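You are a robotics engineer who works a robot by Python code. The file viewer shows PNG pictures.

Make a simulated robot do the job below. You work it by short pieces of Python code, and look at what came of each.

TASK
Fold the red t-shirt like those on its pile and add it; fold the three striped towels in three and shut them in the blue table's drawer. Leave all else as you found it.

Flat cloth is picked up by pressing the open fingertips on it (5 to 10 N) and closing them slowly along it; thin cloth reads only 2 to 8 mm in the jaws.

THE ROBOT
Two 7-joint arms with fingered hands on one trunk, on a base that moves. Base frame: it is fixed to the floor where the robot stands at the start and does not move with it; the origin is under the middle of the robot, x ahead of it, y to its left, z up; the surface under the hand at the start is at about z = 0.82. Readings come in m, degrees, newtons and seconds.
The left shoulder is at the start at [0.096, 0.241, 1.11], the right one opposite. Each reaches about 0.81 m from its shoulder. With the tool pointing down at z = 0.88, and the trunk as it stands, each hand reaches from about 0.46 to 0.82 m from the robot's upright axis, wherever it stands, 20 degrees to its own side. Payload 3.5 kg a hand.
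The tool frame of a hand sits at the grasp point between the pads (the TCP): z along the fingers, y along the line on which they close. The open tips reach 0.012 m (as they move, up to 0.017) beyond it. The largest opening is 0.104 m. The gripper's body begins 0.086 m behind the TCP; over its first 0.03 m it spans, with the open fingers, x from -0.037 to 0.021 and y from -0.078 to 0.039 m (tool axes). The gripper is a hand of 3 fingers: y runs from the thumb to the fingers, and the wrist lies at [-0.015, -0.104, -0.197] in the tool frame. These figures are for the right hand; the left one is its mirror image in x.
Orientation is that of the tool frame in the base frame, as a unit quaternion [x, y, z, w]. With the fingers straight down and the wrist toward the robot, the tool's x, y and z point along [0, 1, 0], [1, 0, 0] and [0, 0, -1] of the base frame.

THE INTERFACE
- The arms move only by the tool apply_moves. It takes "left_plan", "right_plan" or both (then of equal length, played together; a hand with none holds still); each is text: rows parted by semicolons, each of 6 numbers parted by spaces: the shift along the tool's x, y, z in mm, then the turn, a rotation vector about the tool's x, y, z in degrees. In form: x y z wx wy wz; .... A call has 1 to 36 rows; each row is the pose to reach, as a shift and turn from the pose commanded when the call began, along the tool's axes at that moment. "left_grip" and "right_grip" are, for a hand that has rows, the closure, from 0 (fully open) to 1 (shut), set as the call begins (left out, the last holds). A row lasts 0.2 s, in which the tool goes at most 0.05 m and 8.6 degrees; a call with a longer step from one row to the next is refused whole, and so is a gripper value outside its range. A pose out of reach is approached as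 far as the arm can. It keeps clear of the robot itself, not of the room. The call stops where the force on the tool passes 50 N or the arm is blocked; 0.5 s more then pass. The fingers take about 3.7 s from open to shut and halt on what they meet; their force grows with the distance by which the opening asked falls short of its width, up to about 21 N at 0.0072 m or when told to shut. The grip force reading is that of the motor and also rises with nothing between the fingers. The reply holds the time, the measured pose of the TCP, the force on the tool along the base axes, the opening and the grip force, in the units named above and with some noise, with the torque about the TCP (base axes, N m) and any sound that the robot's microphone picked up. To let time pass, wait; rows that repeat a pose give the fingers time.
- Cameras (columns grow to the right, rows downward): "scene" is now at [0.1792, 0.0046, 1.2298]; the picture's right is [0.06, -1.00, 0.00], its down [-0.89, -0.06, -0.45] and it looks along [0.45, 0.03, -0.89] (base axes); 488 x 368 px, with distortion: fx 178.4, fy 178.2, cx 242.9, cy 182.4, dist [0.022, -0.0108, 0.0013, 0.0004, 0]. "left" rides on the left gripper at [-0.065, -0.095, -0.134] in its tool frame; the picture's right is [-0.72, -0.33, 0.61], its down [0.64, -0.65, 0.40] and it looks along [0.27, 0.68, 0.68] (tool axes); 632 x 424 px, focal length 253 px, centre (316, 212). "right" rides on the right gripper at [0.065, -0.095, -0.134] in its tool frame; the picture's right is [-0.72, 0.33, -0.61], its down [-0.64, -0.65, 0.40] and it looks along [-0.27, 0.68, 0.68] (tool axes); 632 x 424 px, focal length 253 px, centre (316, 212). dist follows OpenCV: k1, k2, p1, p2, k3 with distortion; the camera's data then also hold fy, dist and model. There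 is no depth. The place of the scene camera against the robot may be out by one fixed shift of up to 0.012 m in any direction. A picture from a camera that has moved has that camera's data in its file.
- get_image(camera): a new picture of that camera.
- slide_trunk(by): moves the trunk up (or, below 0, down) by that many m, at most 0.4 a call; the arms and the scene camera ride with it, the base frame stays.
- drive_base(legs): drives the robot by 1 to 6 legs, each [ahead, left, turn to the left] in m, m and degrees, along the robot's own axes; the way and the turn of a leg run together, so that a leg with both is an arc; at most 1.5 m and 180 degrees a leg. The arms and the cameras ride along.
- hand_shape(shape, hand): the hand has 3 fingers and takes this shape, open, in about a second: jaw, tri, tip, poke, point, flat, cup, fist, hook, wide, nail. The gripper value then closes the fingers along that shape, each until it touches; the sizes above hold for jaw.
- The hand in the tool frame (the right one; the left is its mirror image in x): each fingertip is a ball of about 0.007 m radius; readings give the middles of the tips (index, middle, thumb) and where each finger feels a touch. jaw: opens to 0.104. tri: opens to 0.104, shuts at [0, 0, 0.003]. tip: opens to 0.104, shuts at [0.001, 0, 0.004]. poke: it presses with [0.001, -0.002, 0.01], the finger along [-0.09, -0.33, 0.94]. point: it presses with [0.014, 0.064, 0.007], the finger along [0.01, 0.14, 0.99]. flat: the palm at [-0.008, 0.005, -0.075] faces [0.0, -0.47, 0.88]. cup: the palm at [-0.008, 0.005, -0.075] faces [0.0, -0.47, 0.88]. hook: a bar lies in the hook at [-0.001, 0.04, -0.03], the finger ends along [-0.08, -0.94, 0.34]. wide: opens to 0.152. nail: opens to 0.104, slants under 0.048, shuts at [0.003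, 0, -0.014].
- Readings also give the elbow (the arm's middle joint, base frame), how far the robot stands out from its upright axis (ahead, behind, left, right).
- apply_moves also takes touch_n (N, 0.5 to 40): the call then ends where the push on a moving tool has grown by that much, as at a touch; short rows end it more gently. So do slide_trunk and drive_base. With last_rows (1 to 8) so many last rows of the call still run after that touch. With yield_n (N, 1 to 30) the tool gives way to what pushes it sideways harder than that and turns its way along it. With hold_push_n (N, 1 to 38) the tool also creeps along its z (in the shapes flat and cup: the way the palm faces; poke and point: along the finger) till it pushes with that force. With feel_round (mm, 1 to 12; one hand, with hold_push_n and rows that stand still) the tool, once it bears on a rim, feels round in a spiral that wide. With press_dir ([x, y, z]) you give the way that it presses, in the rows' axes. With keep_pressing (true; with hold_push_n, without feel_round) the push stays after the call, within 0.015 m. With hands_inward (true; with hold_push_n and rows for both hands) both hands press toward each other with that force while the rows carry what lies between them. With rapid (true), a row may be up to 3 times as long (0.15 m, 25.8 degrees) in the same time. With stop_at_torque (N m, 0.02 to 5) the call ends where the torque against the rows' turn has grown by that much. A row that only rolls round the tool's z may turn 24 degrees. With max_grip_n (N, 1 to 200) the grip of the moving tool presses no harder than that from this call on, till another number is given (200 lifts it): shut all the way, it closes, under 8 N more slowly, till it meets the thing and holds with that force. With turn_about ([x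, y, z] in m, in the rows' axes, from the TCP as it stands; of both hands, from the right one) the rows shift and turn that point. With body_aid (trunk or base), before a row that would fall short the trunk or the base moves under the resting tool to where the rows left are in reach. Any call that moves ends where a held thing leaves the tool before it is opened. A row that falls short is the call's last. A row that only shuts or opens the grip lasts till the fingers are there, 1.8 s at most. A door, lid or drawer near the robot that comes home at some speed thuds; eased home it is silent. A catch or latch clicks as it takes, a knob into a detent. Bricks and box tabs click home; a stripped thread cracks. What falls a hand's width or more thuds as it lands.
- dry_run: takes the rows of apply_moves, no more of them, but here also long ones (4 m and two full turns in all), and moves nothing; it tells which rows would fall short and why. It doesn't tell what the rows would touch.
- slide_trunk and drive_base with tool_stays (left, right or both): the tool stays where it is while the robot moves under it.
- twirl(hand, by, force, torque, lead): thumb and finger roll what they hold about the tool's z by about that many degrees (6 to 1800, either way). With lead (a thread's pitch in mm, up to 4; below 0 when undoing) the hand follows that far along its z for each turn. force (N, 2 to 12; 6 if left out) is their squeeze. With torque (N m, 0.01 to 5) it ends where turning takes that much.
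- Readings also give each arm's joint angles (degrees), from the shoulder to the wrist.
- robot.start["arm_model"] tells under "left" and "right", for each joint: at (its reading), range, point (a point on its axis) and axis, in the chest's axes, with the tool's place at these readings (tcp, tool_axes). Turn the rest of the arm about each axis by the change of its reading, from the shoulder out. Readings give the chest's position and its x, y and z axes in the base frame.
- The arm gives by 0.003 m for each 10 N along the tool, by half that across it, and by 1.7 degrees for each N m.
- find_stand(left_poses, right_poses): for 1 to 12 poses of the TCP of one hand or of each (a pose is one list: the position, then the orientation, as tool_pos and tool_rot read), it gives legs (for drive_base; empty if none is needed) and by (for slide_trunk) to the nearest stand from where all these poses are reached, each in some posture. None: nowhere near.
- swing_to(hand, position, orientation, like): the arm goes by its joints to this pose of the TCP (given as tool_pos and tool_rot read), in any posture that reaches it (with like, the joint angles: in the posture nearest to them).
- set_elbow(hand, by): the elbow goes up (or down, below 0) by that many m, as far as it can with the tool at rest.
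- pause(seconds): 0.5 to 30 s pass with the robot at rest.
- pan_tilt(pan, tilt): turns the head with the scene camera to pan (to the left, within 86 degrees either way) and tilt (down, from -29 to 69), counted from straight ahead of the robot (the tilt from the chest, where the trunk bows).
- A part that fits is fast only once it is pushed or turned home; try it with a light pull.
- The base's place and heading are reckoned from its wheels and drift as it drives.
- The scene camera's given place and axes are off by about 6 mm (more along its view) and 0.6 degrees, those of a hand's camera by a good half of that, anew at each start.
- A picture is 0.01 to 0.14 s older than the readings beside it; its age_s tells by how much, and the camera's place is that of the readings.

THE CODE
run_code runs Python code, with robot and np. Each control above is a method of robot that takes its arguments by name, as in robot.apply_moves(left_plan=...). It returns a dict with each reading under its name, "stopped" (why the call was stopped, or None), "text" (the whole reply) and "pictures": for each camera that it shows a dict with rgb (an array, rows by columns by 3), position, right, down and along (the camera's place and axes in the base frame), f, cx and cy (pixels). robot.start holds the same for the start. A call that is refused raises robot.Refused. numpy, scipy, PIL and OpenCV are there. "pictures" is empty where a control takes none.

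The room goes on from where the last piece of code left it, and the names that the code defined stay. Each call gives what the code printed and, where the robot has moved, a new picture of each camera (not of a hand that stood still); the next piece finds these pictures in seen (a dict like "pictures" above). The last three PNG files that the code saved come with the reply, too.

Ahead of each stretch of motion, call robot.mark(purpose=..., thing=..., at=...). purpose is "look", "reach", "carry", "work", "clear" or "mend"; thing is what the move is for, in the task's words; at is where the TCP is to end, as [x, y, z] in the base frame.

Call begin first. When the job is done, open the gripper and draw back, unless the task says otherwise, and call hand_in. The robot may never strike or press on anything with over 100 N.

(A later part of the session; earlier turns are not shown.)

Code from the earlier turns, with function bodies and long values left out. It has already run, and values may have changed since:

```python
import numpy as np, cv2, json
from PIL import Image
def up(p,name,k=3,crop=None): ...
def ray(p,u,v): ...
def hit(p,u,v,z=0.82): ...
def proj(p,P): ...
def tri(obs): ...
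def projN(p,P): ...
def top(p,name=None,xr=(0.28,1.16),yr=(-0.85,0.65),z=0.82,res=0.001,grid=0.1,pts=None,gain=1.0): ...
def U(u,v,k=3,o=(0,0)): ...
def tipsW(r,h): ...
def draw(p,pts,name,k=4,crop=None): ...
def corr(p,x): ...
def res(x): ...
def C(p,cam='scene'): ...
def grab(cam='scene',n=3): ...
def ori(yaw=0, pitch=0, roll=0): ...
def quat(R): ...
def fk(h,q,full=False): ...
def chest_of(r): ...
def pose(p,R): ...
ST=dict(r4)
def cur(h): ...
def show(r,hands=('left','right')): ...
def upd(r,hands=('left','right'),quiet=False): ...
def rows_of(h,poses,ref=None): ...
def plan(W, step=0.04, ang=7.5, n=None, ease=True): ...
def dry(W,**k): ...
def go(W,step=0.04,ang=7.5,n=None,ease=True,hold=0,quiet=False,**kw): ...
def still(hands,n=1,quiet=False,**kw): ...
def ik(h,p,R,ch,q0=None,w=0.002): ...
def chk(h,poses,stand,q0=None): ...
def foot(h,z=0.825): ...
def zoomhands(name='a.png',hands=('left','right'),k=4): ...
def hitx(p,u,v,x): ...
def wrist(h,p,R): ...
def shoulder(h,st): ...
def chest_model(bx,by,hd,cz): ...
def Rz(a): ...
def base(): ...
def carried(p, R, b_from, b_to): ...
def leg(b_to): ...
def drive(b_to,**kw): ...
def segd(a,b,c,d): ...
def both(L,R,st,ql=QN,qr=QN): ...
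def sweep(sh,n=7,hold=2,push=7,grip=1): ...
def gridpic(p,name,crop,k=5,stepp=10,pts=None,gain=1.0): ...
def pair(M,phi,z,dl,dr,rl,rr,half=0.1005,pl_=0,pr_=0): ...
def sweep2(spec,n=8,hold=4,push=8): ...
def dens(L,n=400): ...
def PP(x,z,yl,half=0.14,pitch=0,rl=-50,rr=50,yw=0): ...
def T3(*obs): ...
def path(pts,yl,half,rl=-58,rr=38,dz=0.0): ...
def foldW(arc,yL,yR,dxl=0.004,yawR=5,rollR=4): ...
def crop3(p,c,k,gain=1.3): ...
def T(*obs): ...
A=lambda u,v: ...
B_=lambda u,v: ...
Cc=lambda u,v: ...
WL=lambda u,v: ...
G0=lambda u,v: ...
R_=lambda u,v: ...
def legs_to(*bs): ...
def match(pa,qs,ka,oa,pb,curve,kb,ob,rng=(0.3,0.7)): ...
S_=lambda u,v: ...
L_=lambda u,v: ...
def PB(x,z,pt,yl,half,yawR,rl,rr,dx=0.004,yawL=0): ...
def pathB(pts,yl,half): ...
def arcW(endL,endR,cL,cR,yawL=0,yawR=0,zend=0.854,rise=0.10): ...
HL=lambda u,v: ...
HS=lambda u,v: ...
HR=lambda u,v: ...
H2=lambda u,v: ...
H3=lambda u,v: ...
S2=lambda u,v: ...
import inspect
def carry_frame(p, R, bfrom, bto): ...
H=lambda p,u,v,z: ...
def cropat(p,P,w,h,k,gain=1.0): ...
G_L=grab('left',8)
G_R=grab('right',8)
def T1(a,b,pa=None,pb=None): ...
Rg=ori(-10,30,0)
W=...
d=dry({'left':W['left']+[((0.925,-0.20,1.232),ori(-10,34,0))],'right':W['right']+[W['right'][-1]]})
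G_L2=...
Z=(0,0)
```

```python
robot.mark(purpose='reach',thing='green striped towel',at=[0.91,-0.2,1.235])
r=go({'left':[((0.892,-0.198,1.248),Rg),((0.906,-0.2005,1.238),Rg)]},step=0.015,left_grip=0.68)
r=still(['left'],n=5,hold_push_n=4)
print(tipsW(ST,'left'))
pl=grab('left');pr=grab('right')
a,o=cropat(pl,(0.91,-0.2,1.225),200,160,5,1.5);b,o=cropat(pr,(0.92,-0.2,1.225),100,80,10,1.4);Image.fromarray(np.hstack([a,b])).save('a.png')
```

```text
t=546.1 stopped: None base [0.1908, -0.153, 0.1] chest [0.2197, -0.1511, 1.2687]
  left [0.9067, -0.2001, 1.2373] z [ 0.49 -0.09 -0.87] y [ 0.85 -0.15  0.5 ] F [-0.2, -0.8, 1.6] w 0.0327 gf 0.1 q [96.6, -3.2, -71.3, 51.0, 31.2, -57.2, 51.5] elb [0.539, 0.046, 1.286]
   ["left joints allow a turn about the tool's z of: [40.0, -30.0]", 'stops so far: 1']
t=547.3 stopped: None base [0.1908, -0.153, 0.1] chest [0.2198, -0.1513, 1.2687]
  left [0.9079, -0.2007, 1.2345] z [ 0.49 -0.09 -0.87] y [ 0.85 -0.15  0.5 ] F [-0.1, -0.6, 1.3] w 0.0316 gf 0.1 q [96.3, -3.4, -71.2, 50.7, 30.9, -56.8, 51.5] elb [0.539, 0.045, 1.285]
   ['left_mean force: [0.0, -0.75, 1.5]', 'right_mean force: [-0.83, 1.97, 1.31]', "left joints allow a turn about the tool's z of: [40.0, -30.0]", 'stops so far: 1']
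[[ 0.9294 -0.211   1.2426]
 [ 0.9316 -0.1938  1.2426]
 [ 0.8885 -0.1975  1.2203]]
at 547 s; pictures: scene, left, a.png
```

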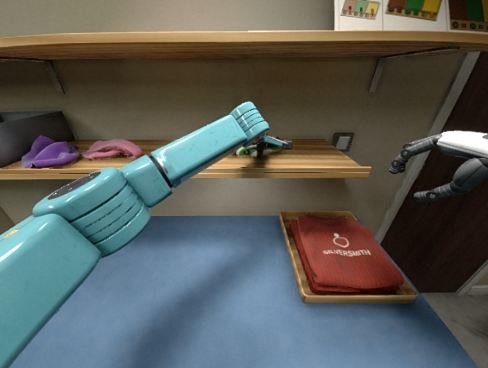

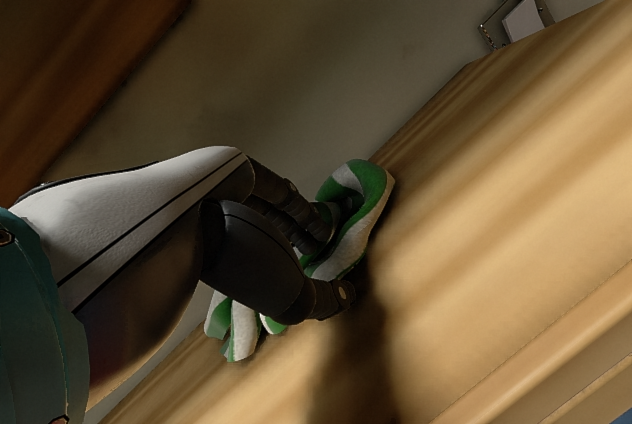

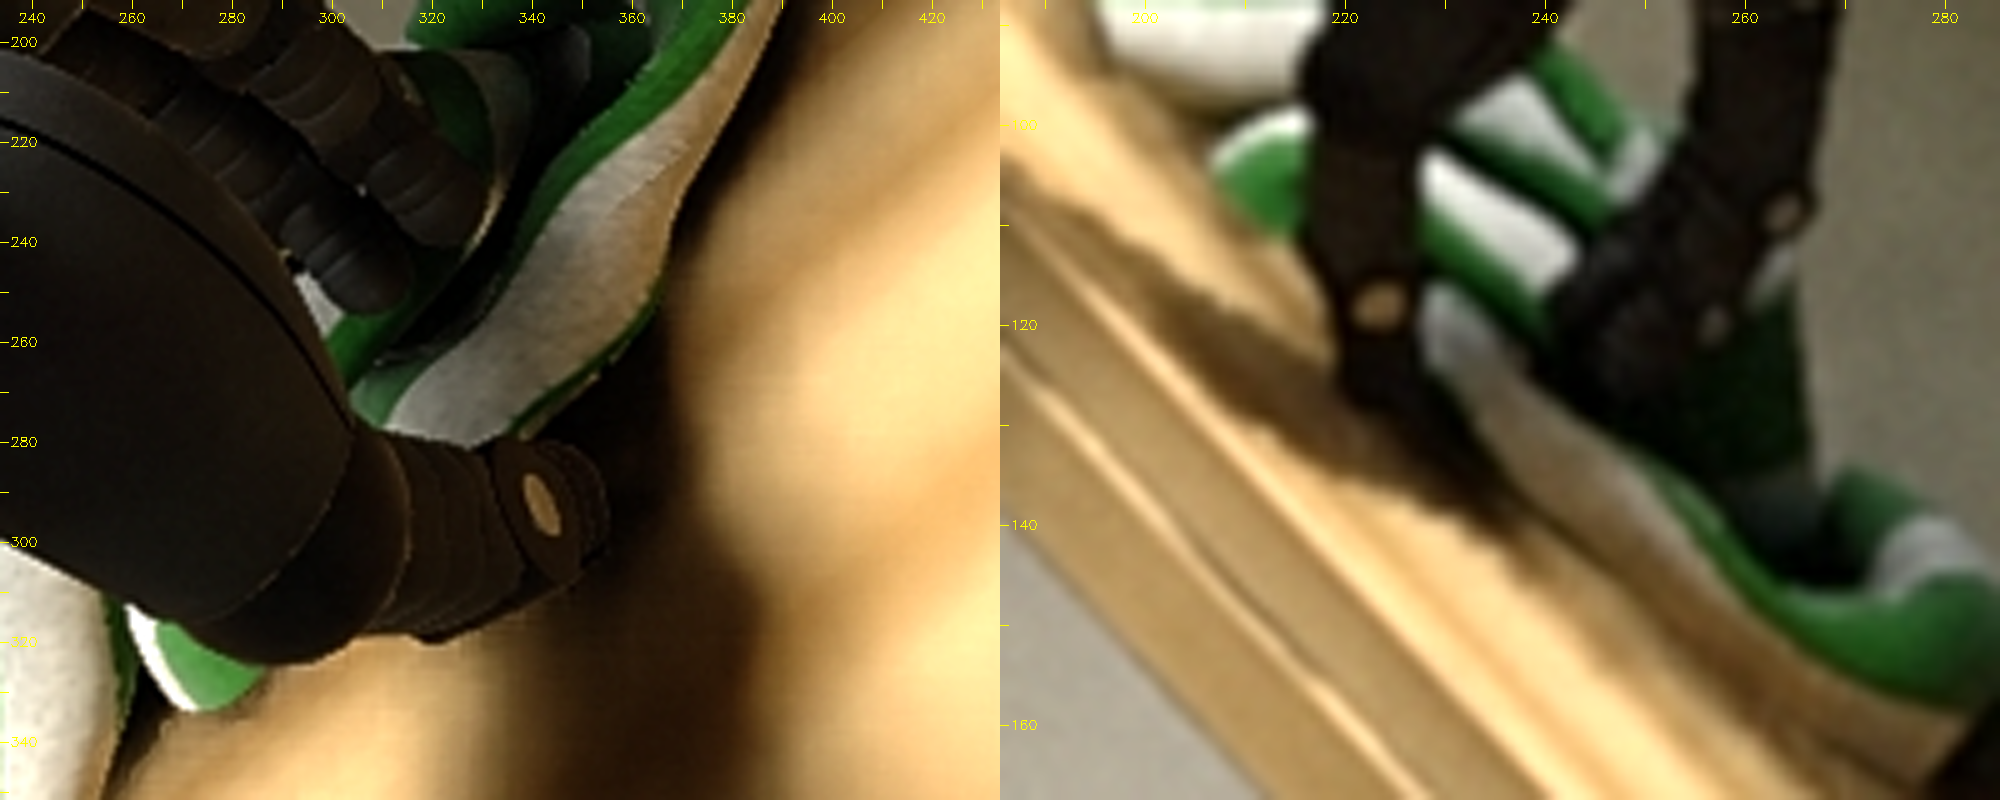

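```python
r=sweep2({'left':(10,10,0)},n=7,hold=3,push=5)
print(tipsW(ST,'left'))
pl=grab('left');pr=grab('right')
a,o=cropat(pl,(0.92,-0.2,1.225),200,160,5,1.6);b,o=cropat(pr,(0.92,-0.2,1.225),100,80,10,1.5);Image.fromarray(np.hstack([a,b])).save('a.png')
```

```text
t=549.5 stopped: None base [0.1908, -0.153, 0.1] chest [0.2197, -0.1513, 1.2687]
  left [0.9231, -0.2033, 1.2281] z [ 0.49 -0.09 -0.87] y [ 0.85 -0.15  0.5 ] F [-0.5, -0.2, 2.7] w 0.0 gf 20.7 q [96.6, -7.1, -70.8, 41.6, 31.7, -51.9, 48.4] elb [0.535, 0.025, 1.286]
   ['left_mean force: [-0.24, -0.74, 2.06]', 'right_mean force: [-1.07, 1.99, 1.24]', "left joints allow a turn about the tool's z of: [30.0, -20.0]", 'stops so far: 1']
[([[-0.006, 0.0006, 0.0046], [0.0097, 0.0029, 0.0063], [0.0007, -0.0051, 0.0033]], [0.04, 0.16, 0.08])]
[[ 0.9248 -0.2097  1.2244]
 [ 0.9304 -0.1947  1.2241]
 [ 0.9205 -0.2021  1.2227]]
at 550 s; pictures: scene, left, a.png
```

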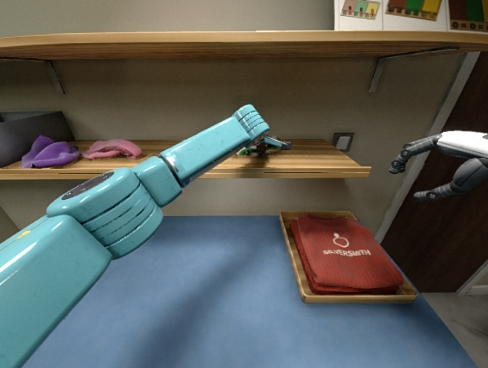

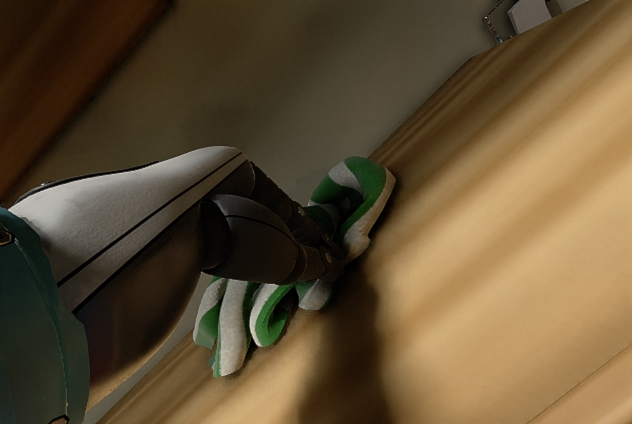

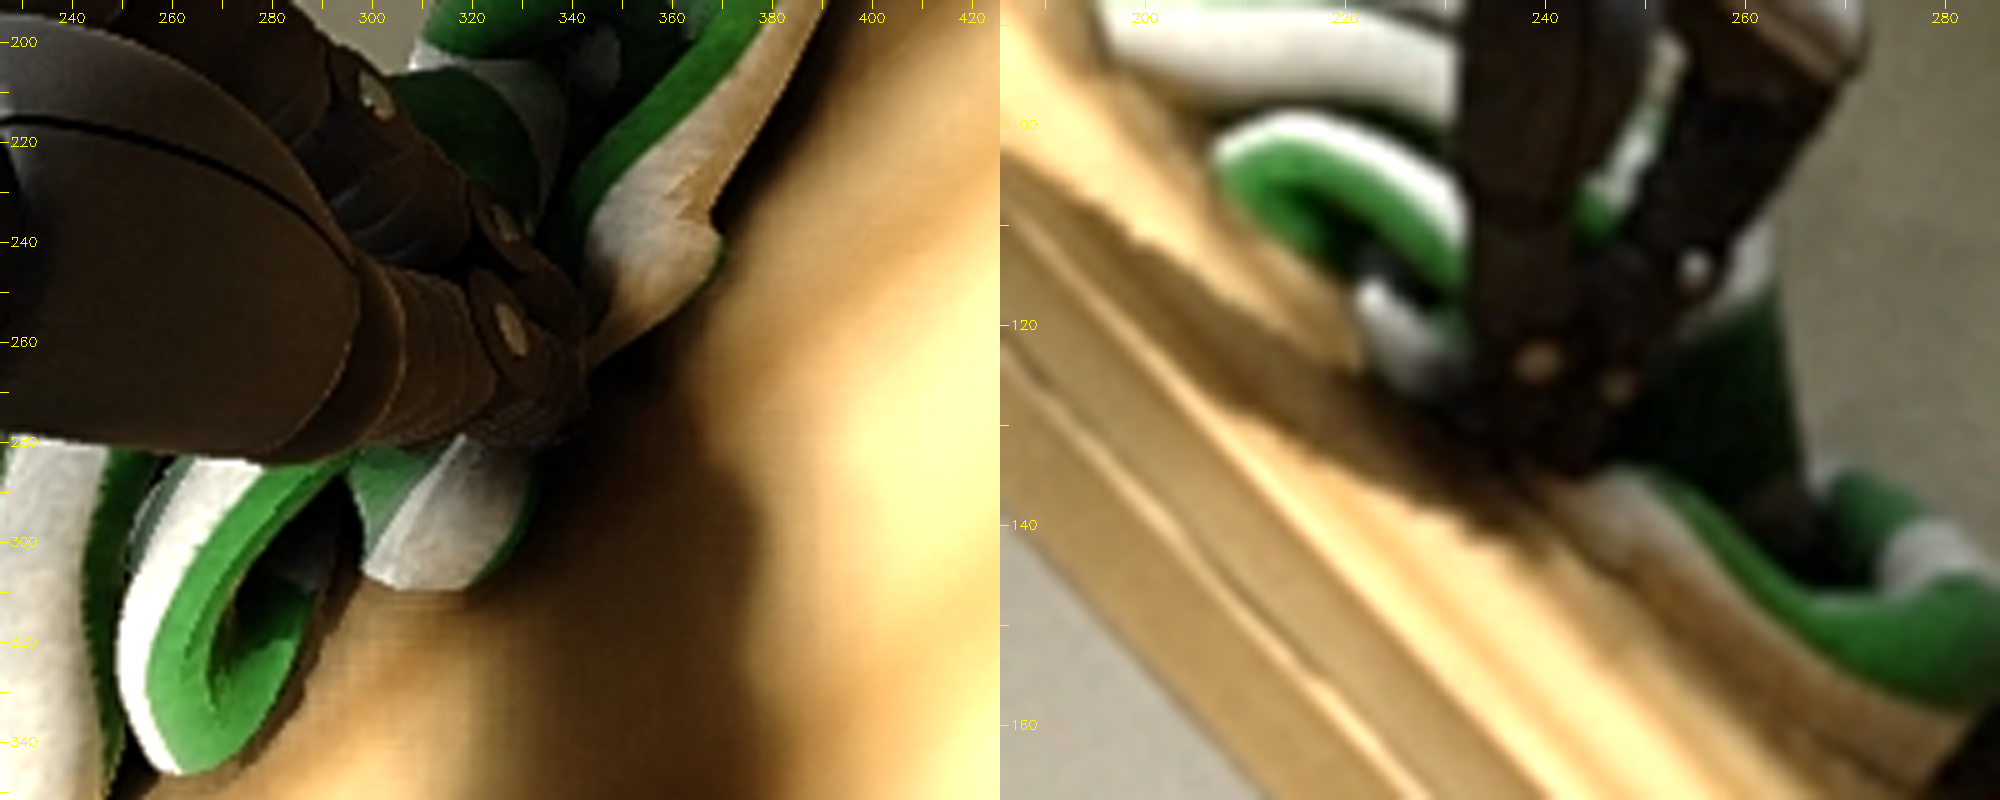

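```python
robot.mark(purpose='carry',thing='green striped towel',at=[0.68,-0.15,1.36])
r=go({'left':[((0.905,-0.200,1.258),Rg)]},step=0.012)
print(r['left_fingertips'])
pl=grab('left');pr=grab('right')
a,o=cropat(pl,(0.92,-0.2,1.235),200,160,5,1.6);b,o=cropat(pr,(0.92,-0.2,1.235),100,80,10,1.5);Image.fromarray(np.hstack([a,b])).save('a.png')
```

```text
t=550.9 stopped: None base [0.1908, -0.153, 0.1] chest [0.2197, -0.1513, 1.2703]
  left [0.9055, -0.2002, 1.2573] z [ 0.49 -0.09 -0.87] y [ 0.85 -0.15  0.5 ] F [0.5, -0.8, 0.7] w 0.0 gf 21.6 q [101.7, -2.8, -77.6, 49.8, 38.3, -55.9, 53.3] elb [0.536, 0.047, 1.311]
   ["left joints allow a turn about the tool's z of: [40.0, -30.0]", 'stops so far: 1']
[[-0.006, 0.0006, 0.0046], [0.0097, 0.0029, 0.0063], [0.0009, -0.0049, 0.0046]]
at 551 s; pictures: scene, left, a.png
```

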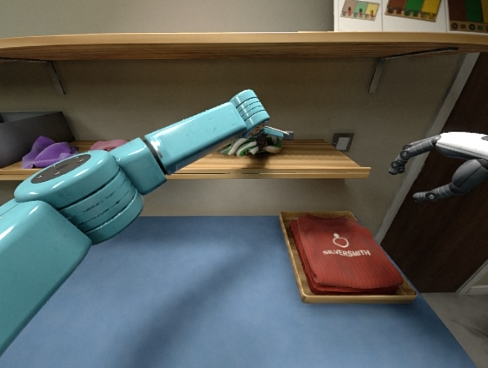

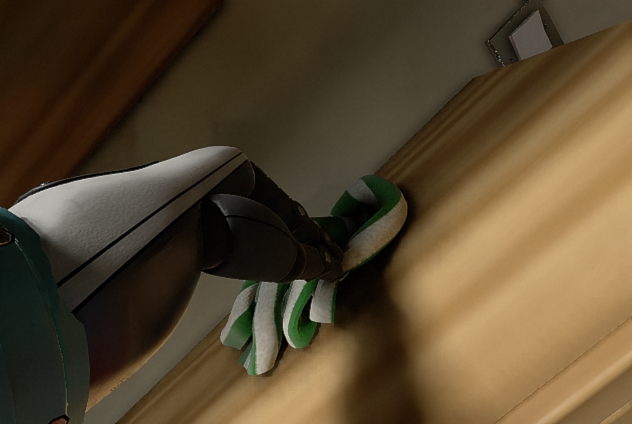

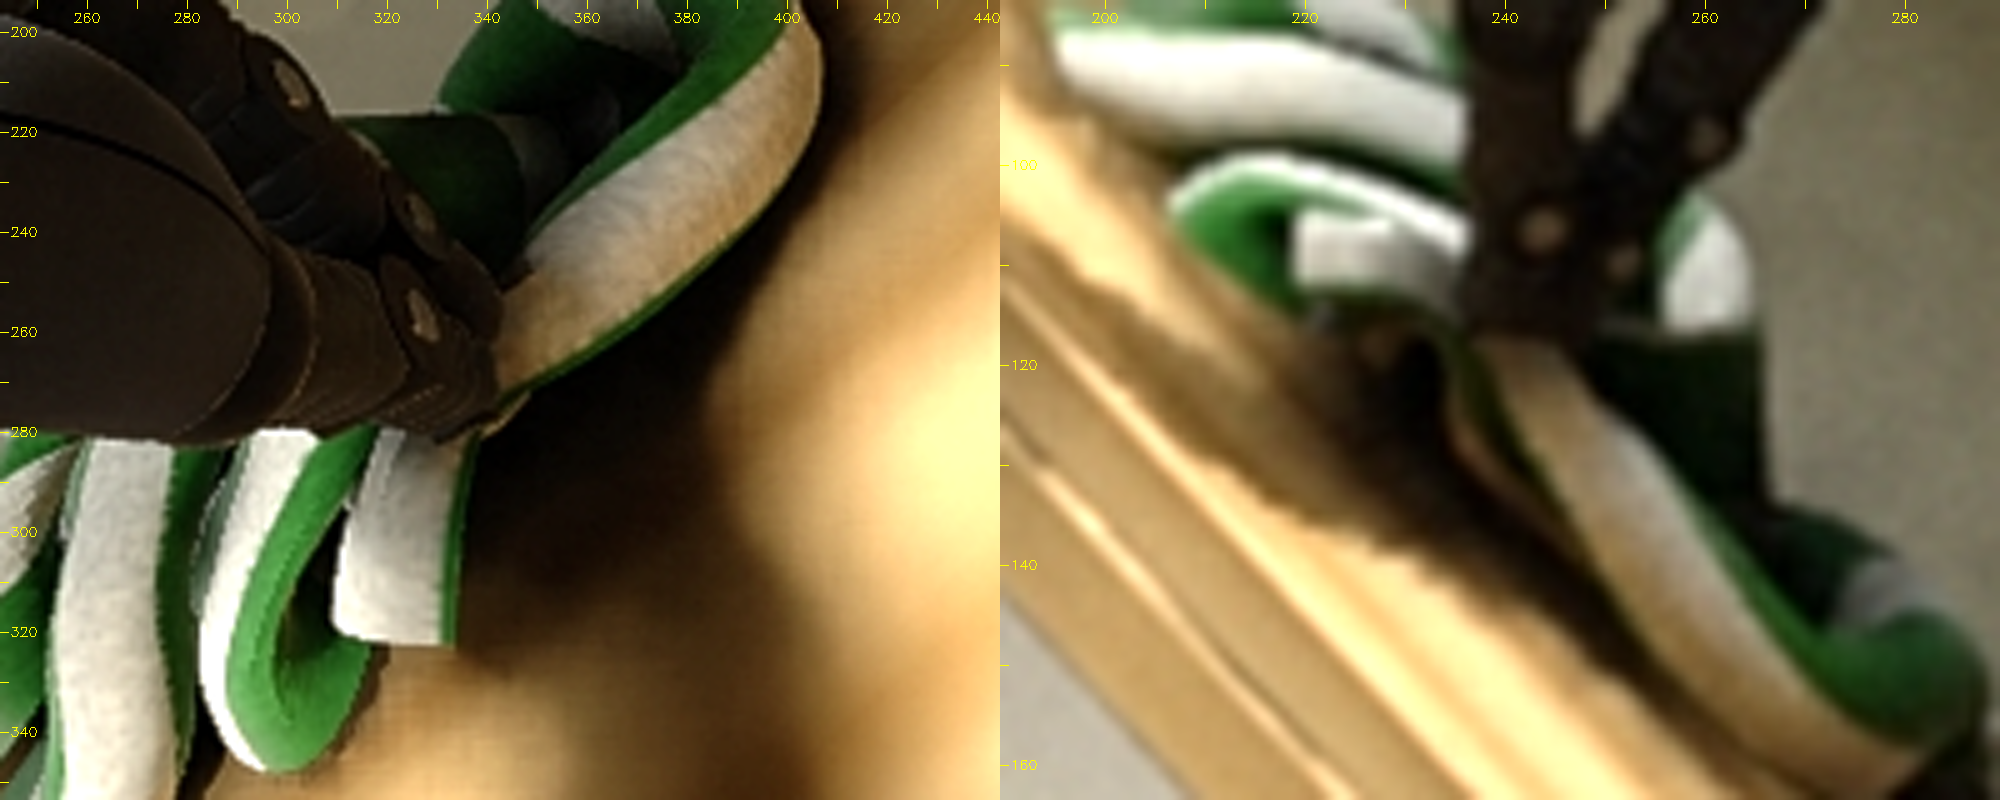

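```python
W={'left':[((0.86,-0.19,1.30),Rg),((0.78,-0.165,1.345),ori(-10,30,0)),((0.70,-0.125,1.365),ori(-10,32,0))]}
d=dry(W)
if 'every row is in reach' in d['text']:
    r=go(W,step=0.014)
    print(r['left_fingertips'])
    ps=grab('scene');up(ps,'s.png',3)
```

```text
8 rows; every row is in reach
left fingertips at the last pose, as now bent (base frame): [[0.701, -0.131, 1.362], [0.707, -0.116, 1.361], [0.697, -0.124, 1.359]]
t=555.0 stopped: None base [0.1908, -0.153, 0.1] chest [0.2198, -0.1513, 1.2688]
  left [0.6988, -0.1248, 1.3648] z [ 0.52 -0.09 -0.85] y [ 0.84 -0.15  0.53] F [0.5, -0.8, 0.9] w 0.0 gf 21.0 q [116.7, 23.8, -71.9, 109.5, 51.4, -90.2, 71.5] elb [0.502, 0.186, 1.383]
   ["left joints allow a turn about the tool's z of: [150.0, -130.0]", 'stops so far: 1']
[[-0.006, 0.0006, 0.0046], [0.0097, 0.0029, 0.0063], [0.0009, -0.0049, 0.0046]]
at 556 s; pictures: scene, left, s.png
```

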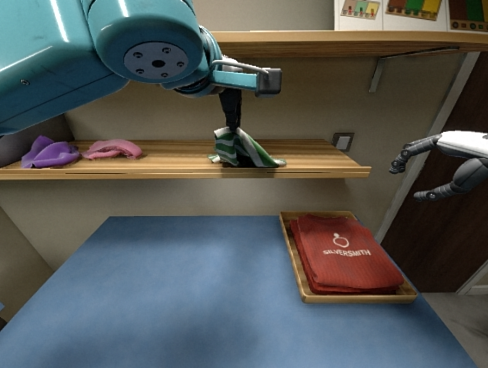

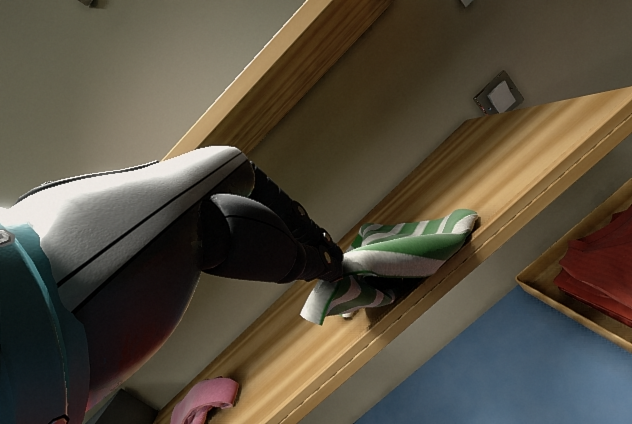

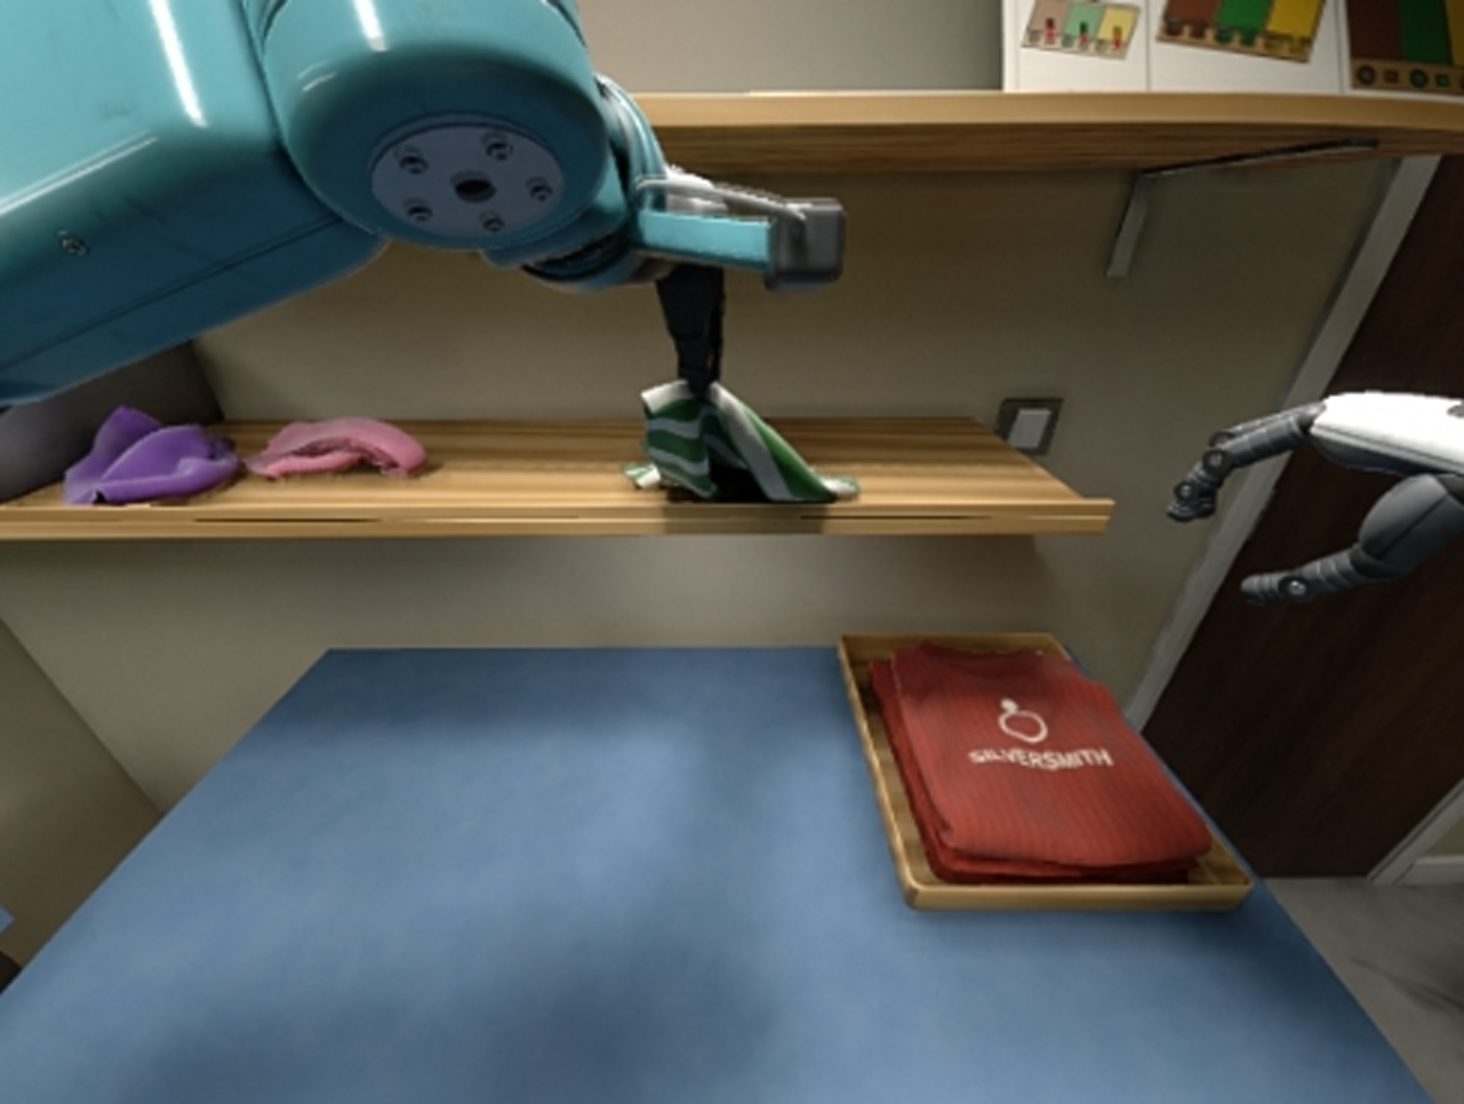

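```python
r=drive([0.064,-0.04,0])
print(r['left_fingertips'])
print(PP);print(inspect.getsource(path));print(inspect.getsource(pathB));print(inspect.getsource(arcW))
ps=grab('scene');up(ps,'s.png',3)
```

```text
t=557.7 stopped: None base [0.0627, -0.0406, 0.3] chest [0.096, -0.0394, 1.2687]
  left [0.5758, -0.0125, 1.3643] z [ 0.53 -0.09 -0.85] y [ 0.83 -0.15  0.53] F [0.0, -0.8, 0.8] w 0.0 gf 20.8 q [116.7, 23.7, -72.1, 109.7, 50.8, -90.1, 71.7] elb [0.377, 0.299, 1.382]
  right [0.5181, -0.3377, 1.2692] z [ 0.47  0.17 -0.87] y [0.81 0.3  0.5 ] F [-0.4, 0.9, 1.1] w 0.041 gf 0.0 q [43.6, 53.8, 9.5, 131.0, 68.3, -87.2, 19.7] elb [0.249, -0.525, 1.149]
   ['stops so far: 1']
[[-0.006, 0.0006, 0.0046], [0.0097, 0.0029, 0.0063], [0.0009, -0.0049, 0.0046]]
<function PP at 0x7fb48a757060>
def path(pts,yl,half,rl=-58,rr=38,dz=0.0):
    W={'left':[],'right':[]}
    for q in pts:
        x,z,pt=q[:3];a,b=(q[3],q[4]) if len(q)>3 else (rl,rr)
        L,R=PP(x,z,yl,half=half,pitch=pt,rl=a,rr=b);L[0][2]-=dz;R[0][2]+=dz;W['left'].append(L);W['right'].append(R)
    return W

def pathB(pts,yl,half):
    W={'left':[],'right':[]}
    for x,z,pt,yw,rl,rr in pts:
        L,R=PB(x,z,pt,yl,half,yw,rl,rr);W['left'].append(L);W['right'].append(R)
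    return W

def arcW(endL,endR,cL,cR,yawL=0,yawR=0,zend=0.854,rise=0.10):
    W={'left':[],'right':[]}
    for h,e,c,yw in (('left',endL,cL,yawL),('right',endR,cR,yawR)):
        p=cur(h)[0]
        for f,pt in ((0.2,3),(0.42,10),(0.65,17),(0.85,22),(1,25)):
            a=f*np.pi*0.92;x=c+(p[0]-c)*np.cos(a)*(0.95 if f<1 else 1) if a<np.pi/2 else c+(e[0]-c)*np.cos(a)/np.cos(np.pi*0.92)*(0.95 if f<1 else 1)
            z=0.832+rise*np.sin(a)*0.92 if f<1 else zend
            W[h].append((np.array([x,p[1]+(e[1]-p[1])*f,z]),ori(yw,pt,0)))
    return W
at 559 s; pictures: scene, right, left, s.png
```

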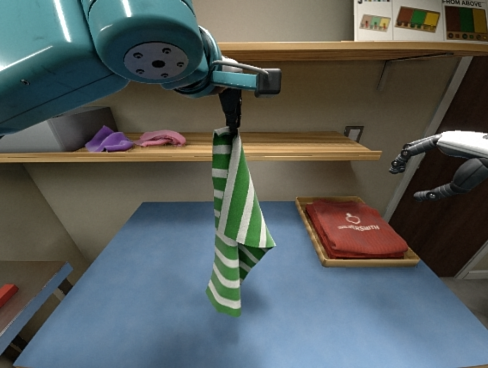

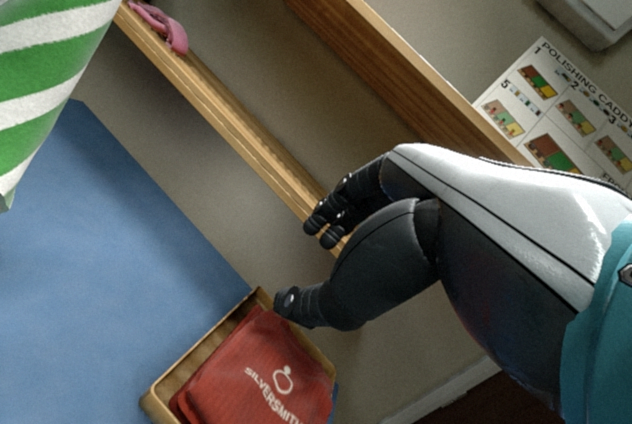

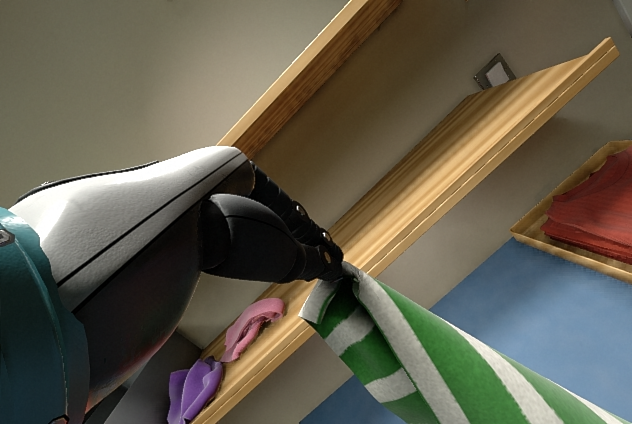

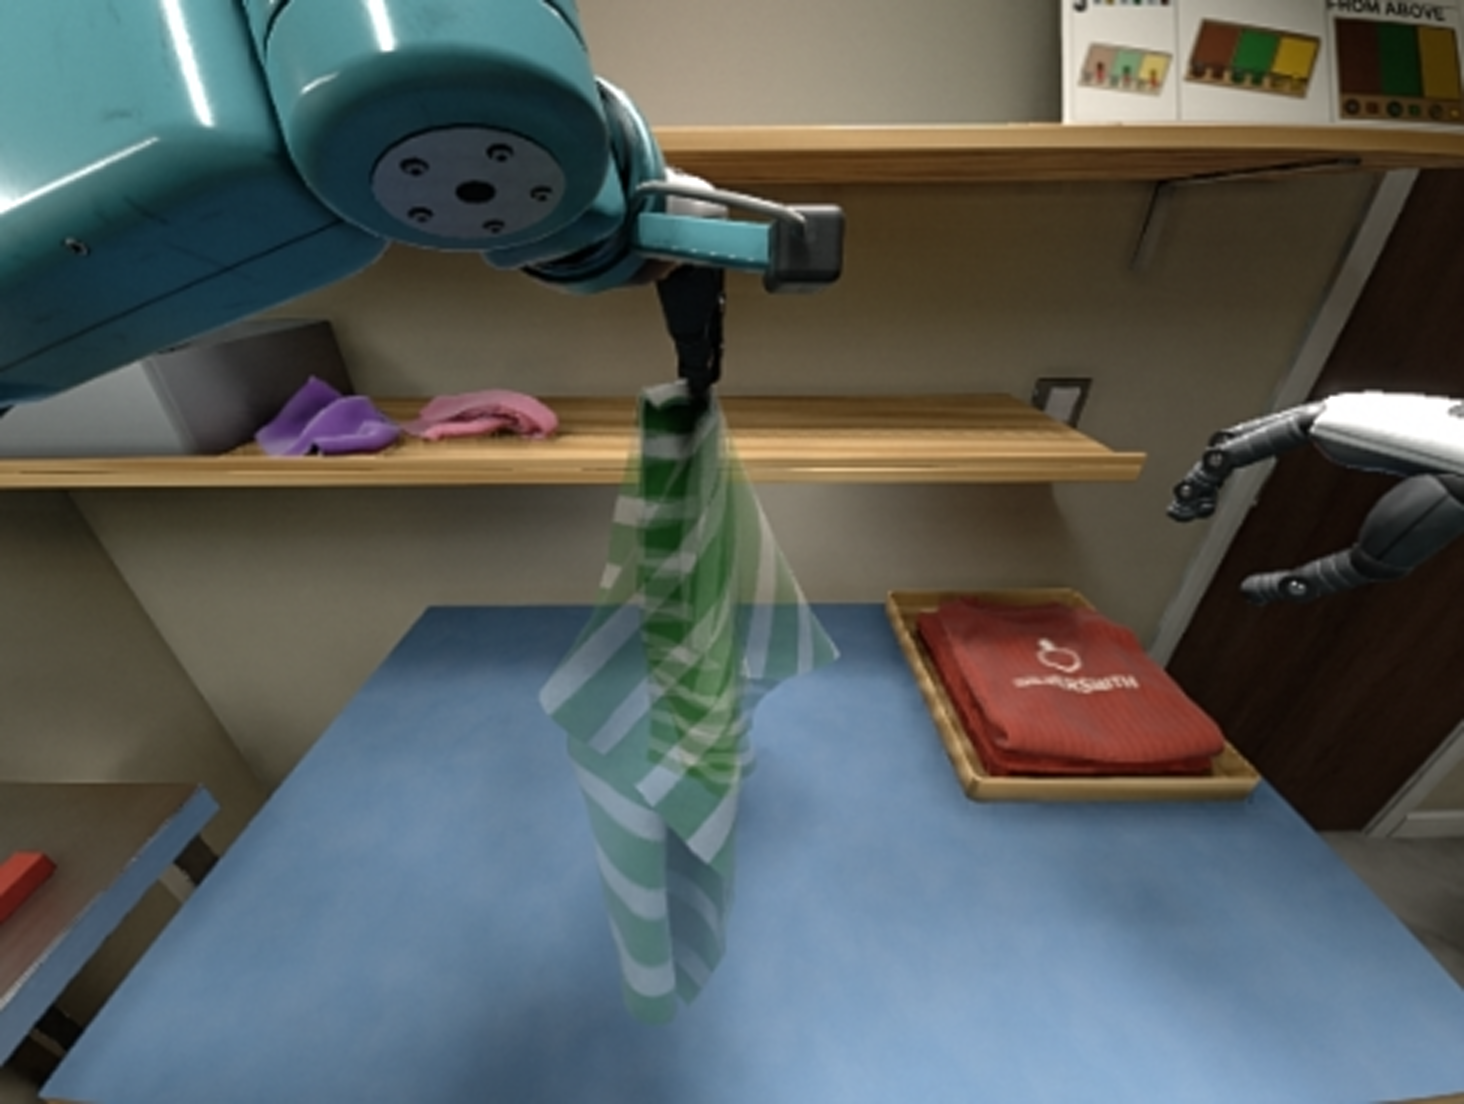

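```python
robot.mark(purpose='work',thing='green striped towel',at=[0.60,0.05,1.27])
W={'left':[((0.60,0.04,1.27),ori(-5,22,-15))]}
d=dry(W)
if 'every row is in reach' in d['text']:
    r=go(W,step=0.02)
    r=upd(robot.pan_tilt(pan=0,tilt=40),quiet=True)
    print(ST['left_fingertips'])
```

```text
4 rows; every row is in reach
left fingertips at the last pose, as now bent (base frame): [[0.601, 0.034, 1.268], [0.606, 0.048, 1.264], [0.596, 0.041, 1.265]]
t=561.9 stopped: None base [0.0625, -0.0405, 0.3] chest [0.0955, -0.0389, 1.2678]
  left [0.5989, 0.0408, 1.2706] z [ 0.34 -0.29 -0.9 ] y [ 0.92 -0.08  0.38] F [0.1, -1.1, 1.6] w 0.0 gf 20.5 q [101.3, 38.8, -70.0, 114.9, 53.7, -76.2, 73.7] elb [0.363, 0.371, 1.3051]
   ["left joints allow a turn about the tool's z of: [200.0, -130.0]", 'stops so far: 1']
[[-0.006, 0.0006, 0.0046], [0.0097, 0.0029, 0.0063], [0.0009, -0.0049, 0.0046]]
at 564 s; pictures: scene, left
```

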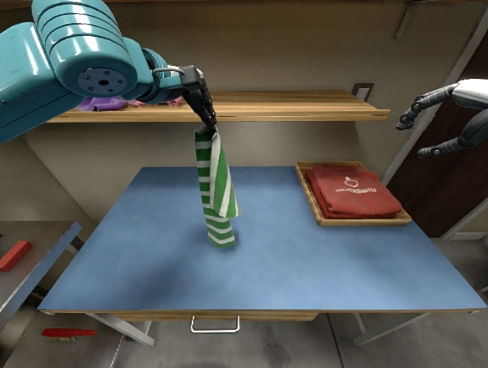

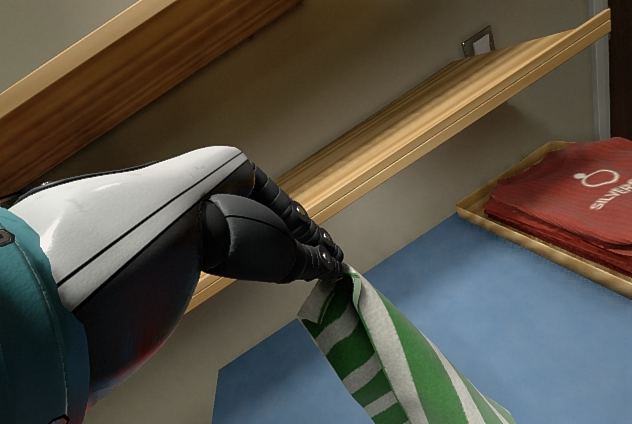

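```python
a1=grab('scene',1);a2=grab('scene',1);print(np.abs(np.asarray(a1['rgb'],float)-np.asarray(a2['rgb'],float))[120:250,190:250].mean())
ps=grab('scene',3);pr=grab('right',3);pl=grab('left',3)
gridpic(ps,'s.png',(165,110,275,260),k=7);up(pr,'r.png',2)
```

```text
6.606239316239316
at 568 s; pictures: s.png, r.png
```

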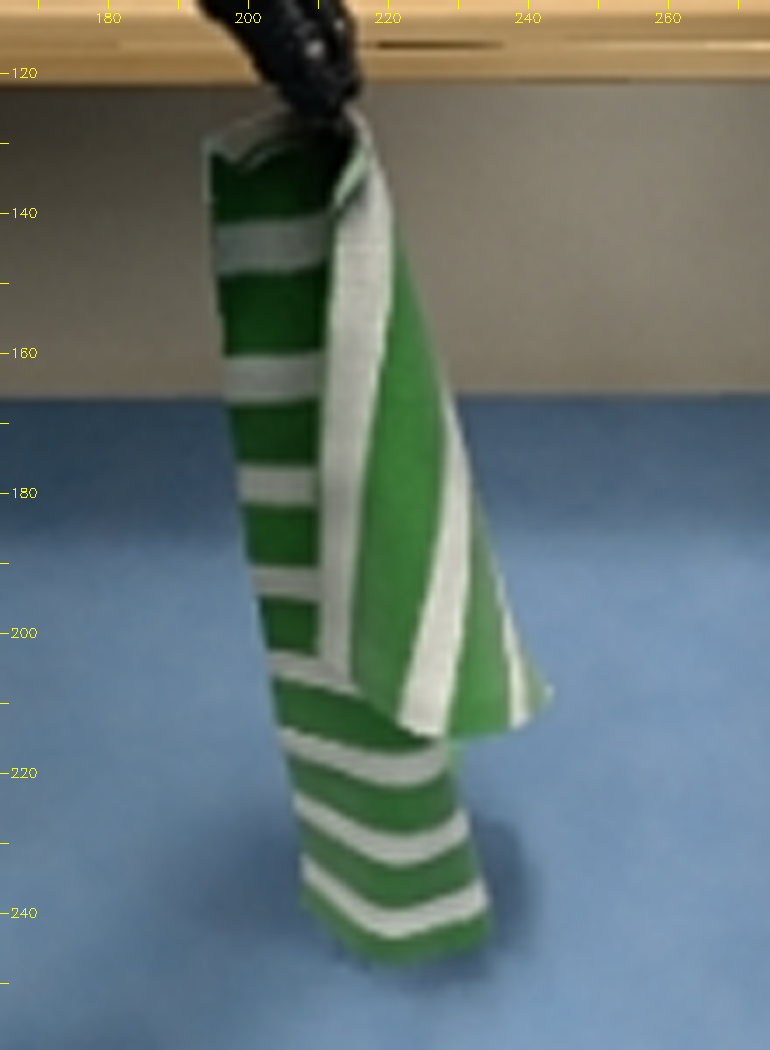

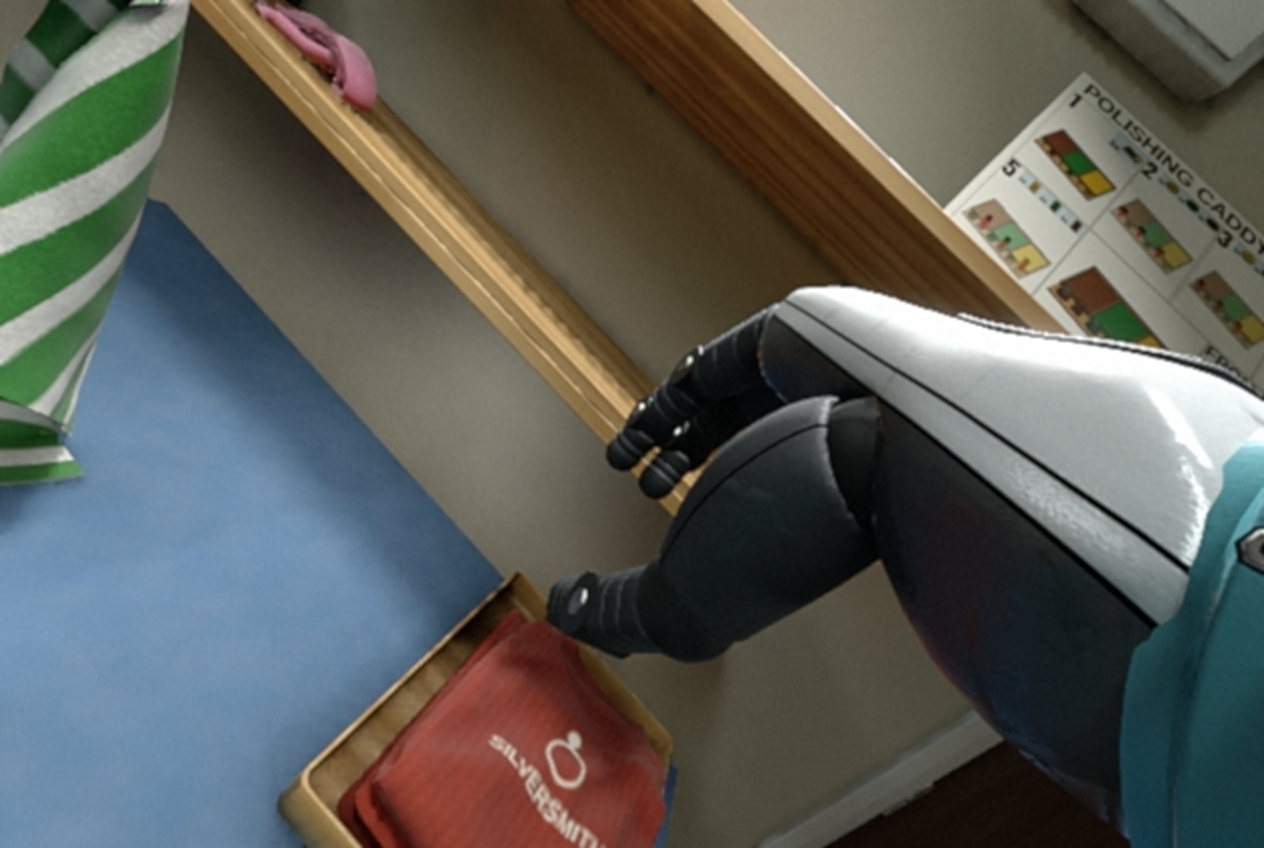

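```python
def sph(p,u,v,C,rad):
    o,d=ray(p,u,v);b=d@(C-o);disc=b*b-((C-o)@(C-o)-rad*rad)
    if disc<0: return ('miss',np.round(o+d*b,3))
    return np.round(o+d*(b-np.sqrt(disc)),3),np.round(o+d*(b+np.sqrt(disc)),3)
C=cur('left')[0]+cur('left')[1]@np.array([0,0,0.008])
for (u,v),s in [((209.5,203),0.0),((214,207),0.02),((221.5,212),0.049),((228,214.5),0.068),((237,213),0.096),((243,208),0.14)]:
    print((u,v),sph(ps,u,v,C,np.hypot(0.238,s-0.02)))
for yw in (60,80,100):
    d=dry({'left':[((0.60,0.04,1.30),ori(yw/2,12,-15)),((0.60,0.04,1.27),ori(yw,5,-15))]})
    chk('left',[((0.60,0.04,1.30),ori(yw/2,12,-15)),((0.60,0.04,1.27),ori(yw,5,-15))],(0.0625,-0.04,0.3,1.268),ST['left_joint angles'])
```

```text
(209.5, 203) (array([0.365, 0.008, 1.264]), array([0.588, 0.07 , 1.027]))
(214, 207) (array([0.367, 0.004, 1.256]), array([0.572, 0.055, 1.028]))
(221.5, 212) (array([ 0.367, -0.004,  1.246]), array([0.552, 0.031, 1.029]))
(228, 214.5) (array([ 0.365, -0.012,  1.243]), array([0.542, 0.012, 1.029]))
(237, 213) (array([ 0.36 , -0.024,  1.252]), array([ 0.552, -0.013,  1.024]))
(243, 208) (array([ 0.345, -0.031,  1.278]), array([ 0.587, -0.03 ,  1.006]))
10 rows; every row is in reach
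left fingertips at the last pose, as now bent (base frame): [[0.607, 0.038, 1.268], [0.595, 0.047, 1.262], [0.598, 0.036, 1.265]]
left [0.6  0.04 1.3 ] err 0.0 [ 113   21  -73   99   56 -109   99] elb [0.39 0.28 1.36] wr [0.45 0.03 1.46]
left [0.6  0.04 1.27] err 0.0 [ 123   10  -92   84   74 -113  128] elb [0.38 0.23 1.41] wr [ 0.48 -0.03  1.45]
13 rows; every row is in reach
left fingertips at the last pose, as now bent (base frame): [[0.607, 0.04, 1.268], [0.593, 0.045, 1.262], [0.6, 0.035, 1.265]]
left [0.6  0.04 1.3 ] err 0.0 [ 117   16  -78   95   59 -113  108] elb [0.39 0.26 1.38] wr [ 0.45 -0.    1.46]
left [0.6  0.04 1.27] err 0.0 [ 131   -1 -108   68   91 -113  139] elb [0.37 0.17 1.43] wr [ 0.51 -0.07  1.45]
16 rows; every row is in reach
left fingertips at the last pose, as now bent (base frame): [[0.607, 0.042, 1.268], [0.592, 0.042, 1.262], [0.601, 0.036, 1.265]]
left [0.6  0.04 1.3 ] err 0.0 [ 124   12  -88   89   67 -113  118] elb [0.38 0.24 1.41] wr [ 0.46 -0.03  1.46]
left [0.6  0.04 1.27] err 0.1 [ 135  -17 -133   46  117 -113  142] elb [0.35 0.1  1.43] wr [ 0.56 -0.09  1.45]
at 568 s; pictures: scene
```

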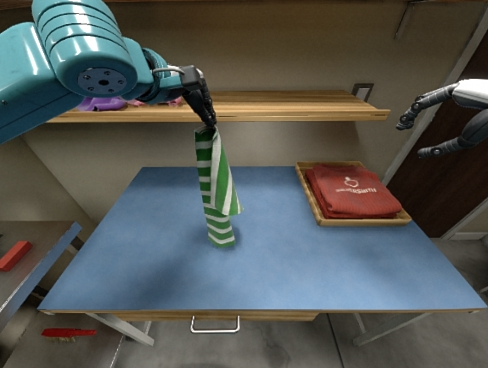

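```python
W={'left':[((0.60,0.025,1.245),ori(35,12,-12)),((0.595,-0.02,1.20),ori(78,3,-8))],
   'right':[((0.50,-0.27,1.15),ori(-10,12,35)),((0.47,-0.18,1.03),ori(-35,0,68))]}
d=dry(W)
st=(0.0625,-0.04,0.3,1.268)
chk('left',W['left'],st,ST['left_joint angles']);chk('right',W['right'],st,ST['right_joint angles'])
```

```text
13 rows; right hand would fall short: row 8, 9, 10, 11, 12, 13 (row 8: joint 4 at its end (1 is at the shoulder); short by 0.017 m and 5.0 degrees; another posture of the arm reaches the last pose; with body_aid the robot looks for a place from which the rows are in reach)
left fingertips at the last pose, as now bent (base frame): [[0.602, -0.021, 1.197], [0.587, -0.015, 1.193], [0.594, -0.025, 1.196]]
right fingertips at the last pose, as now bent (base frame): [[0.497, -0.192, 1.034], [0.494, -0.197, 1.018], [0.448, -0.161, 1.029]]
left [0.6   0.025 1.245] err 0.0 [ 108   15  -77   99   52 -113  106] elb [0.41 0.26 1.34] wr [ 0.45 -0.01  1.41]
left [ 0.595 -0.02   1.2  ] err 0.0 [ 122  -12 -107   56   91 -113  137] elb [0.38 0.11 1.39] wr [ 0.53 -0.12  1.39]
right [ 0.5  -0.27  1.15] err 0.0 [ 23  36  10 142  52 -92  53] elb [ 0.22 -0.46  1.04] wr [ 0.35 -0.37  1.28]
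right [ 0.47 -0.18  1.03] err 6.4 [-19  -3   1 142  23 -47  53] elb [ 0.02 -0.27  0.98] wr [ 0.28 -0.28  1.08]
at 568 s; pictures: scene
```

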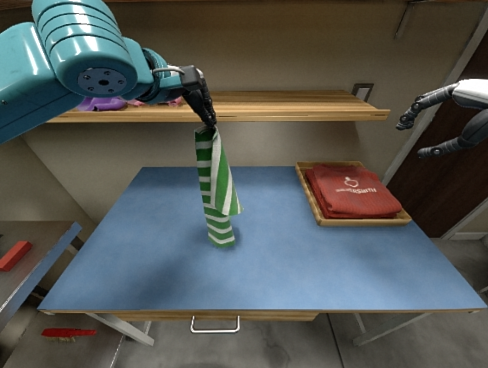

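```python
W={'left':[((0.60,0.03,1.245),ori(35,12,-12)),((0.595,-0.01,1.20),ori(78,3,-8))],
   'right':[((0.54,-0.29,1.14),ori(0,12,35)),((0.52,-0.20,1.00),ori(-28,0,66))]}
d=dry(W)
chk('right',W['right'],st,ST['right_joint angles'])
if 'every row is in reach' in d['text']:
    r=go(W,step=0.03,ang=5.5,hold=2)
    print(r['left_fingertips'])
    ps=grab('scene',1);pr=grab('right',1)
    gridpic(ps,'s.png',(160,110,330,290),k=6)
```

```text
13 rows; every row is in reach
left fingertips at the last pose, as now bent (base frame): [[0.602, -0.011, 1.197], [0.587, -0.005, 1.193], [0.594, -0.015, 1.196]]
right fingertips at the last pose, as now bent (base frame): [[0.549, -0.208, 1.004], [0.545, -0.214, 0.988], [0.496, -0.184, 0.999]]
right [ 0.54 -0.29  1.14] err 0.0 [ 26  39   9 126  64 -83  37] elb [ 0.23 -0.47  1.06] wr [ 0.41 -0.42  1.27]
right [ 0.52 -0.2   1.  ] err 0.0 [ -7   1   7 130  36 -53  44] elb [ 0.08 -0.29  0.97] wr [ 0.34 -0.32  1.07]
t=572.2 stopped: None base [0.0625, -0.0404, 0.3] chest [0.0954, -0.039, 1.2683]
  left [0.5945, -0.0106, 1.1998] z [ 0.15  0.01 -0.99] y [0.21 0.98 0.05] F [0.1, -0.1, 0.3] w 0.0 gf 21.3 q [118.4, -9.0, -102.5, 58.5, 86.4, -115.2, 137.9] elb [0.386, 0.128, 1.378]
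  right [0.5194, -0.1998, 0.9998] z [ 0.43  0.81 -0.4 ] y [ 0.88 -0.47 -0.  ] F [-1.7, 1.5, 2.6] w 0.041 gf 0.1 q [-8.5, 10.5, 2.1, 129.0, 33.6, -47.3, 54.4] elb [0.077, -0.335, 0.972]
Traceback (most recent call last):
  File "code205", line 6, in <module>
    r=go(W,step=0.03,ang=5.5,hold=2)
  File "code11", line 49, in go
    upd(r,list(o),quiet or (i+sz<N and not r['stopped']))
    ~~~^^^^^^^^^^^^^^^^^^^^^^^^^^^^^^^^^^^^^^^^^^^^^^^^^^
  File "code11", line 14, in upd
    if not quiet: show(r,hands)
                  ~~~~^^^^^^^^^
  File "code11", line 9, in show
    std=set(s.keys())
            ^^^^^^
AttributeError: 'float' object has no attribute 'keys'
at 572 s; pictures: scene, right, left
```

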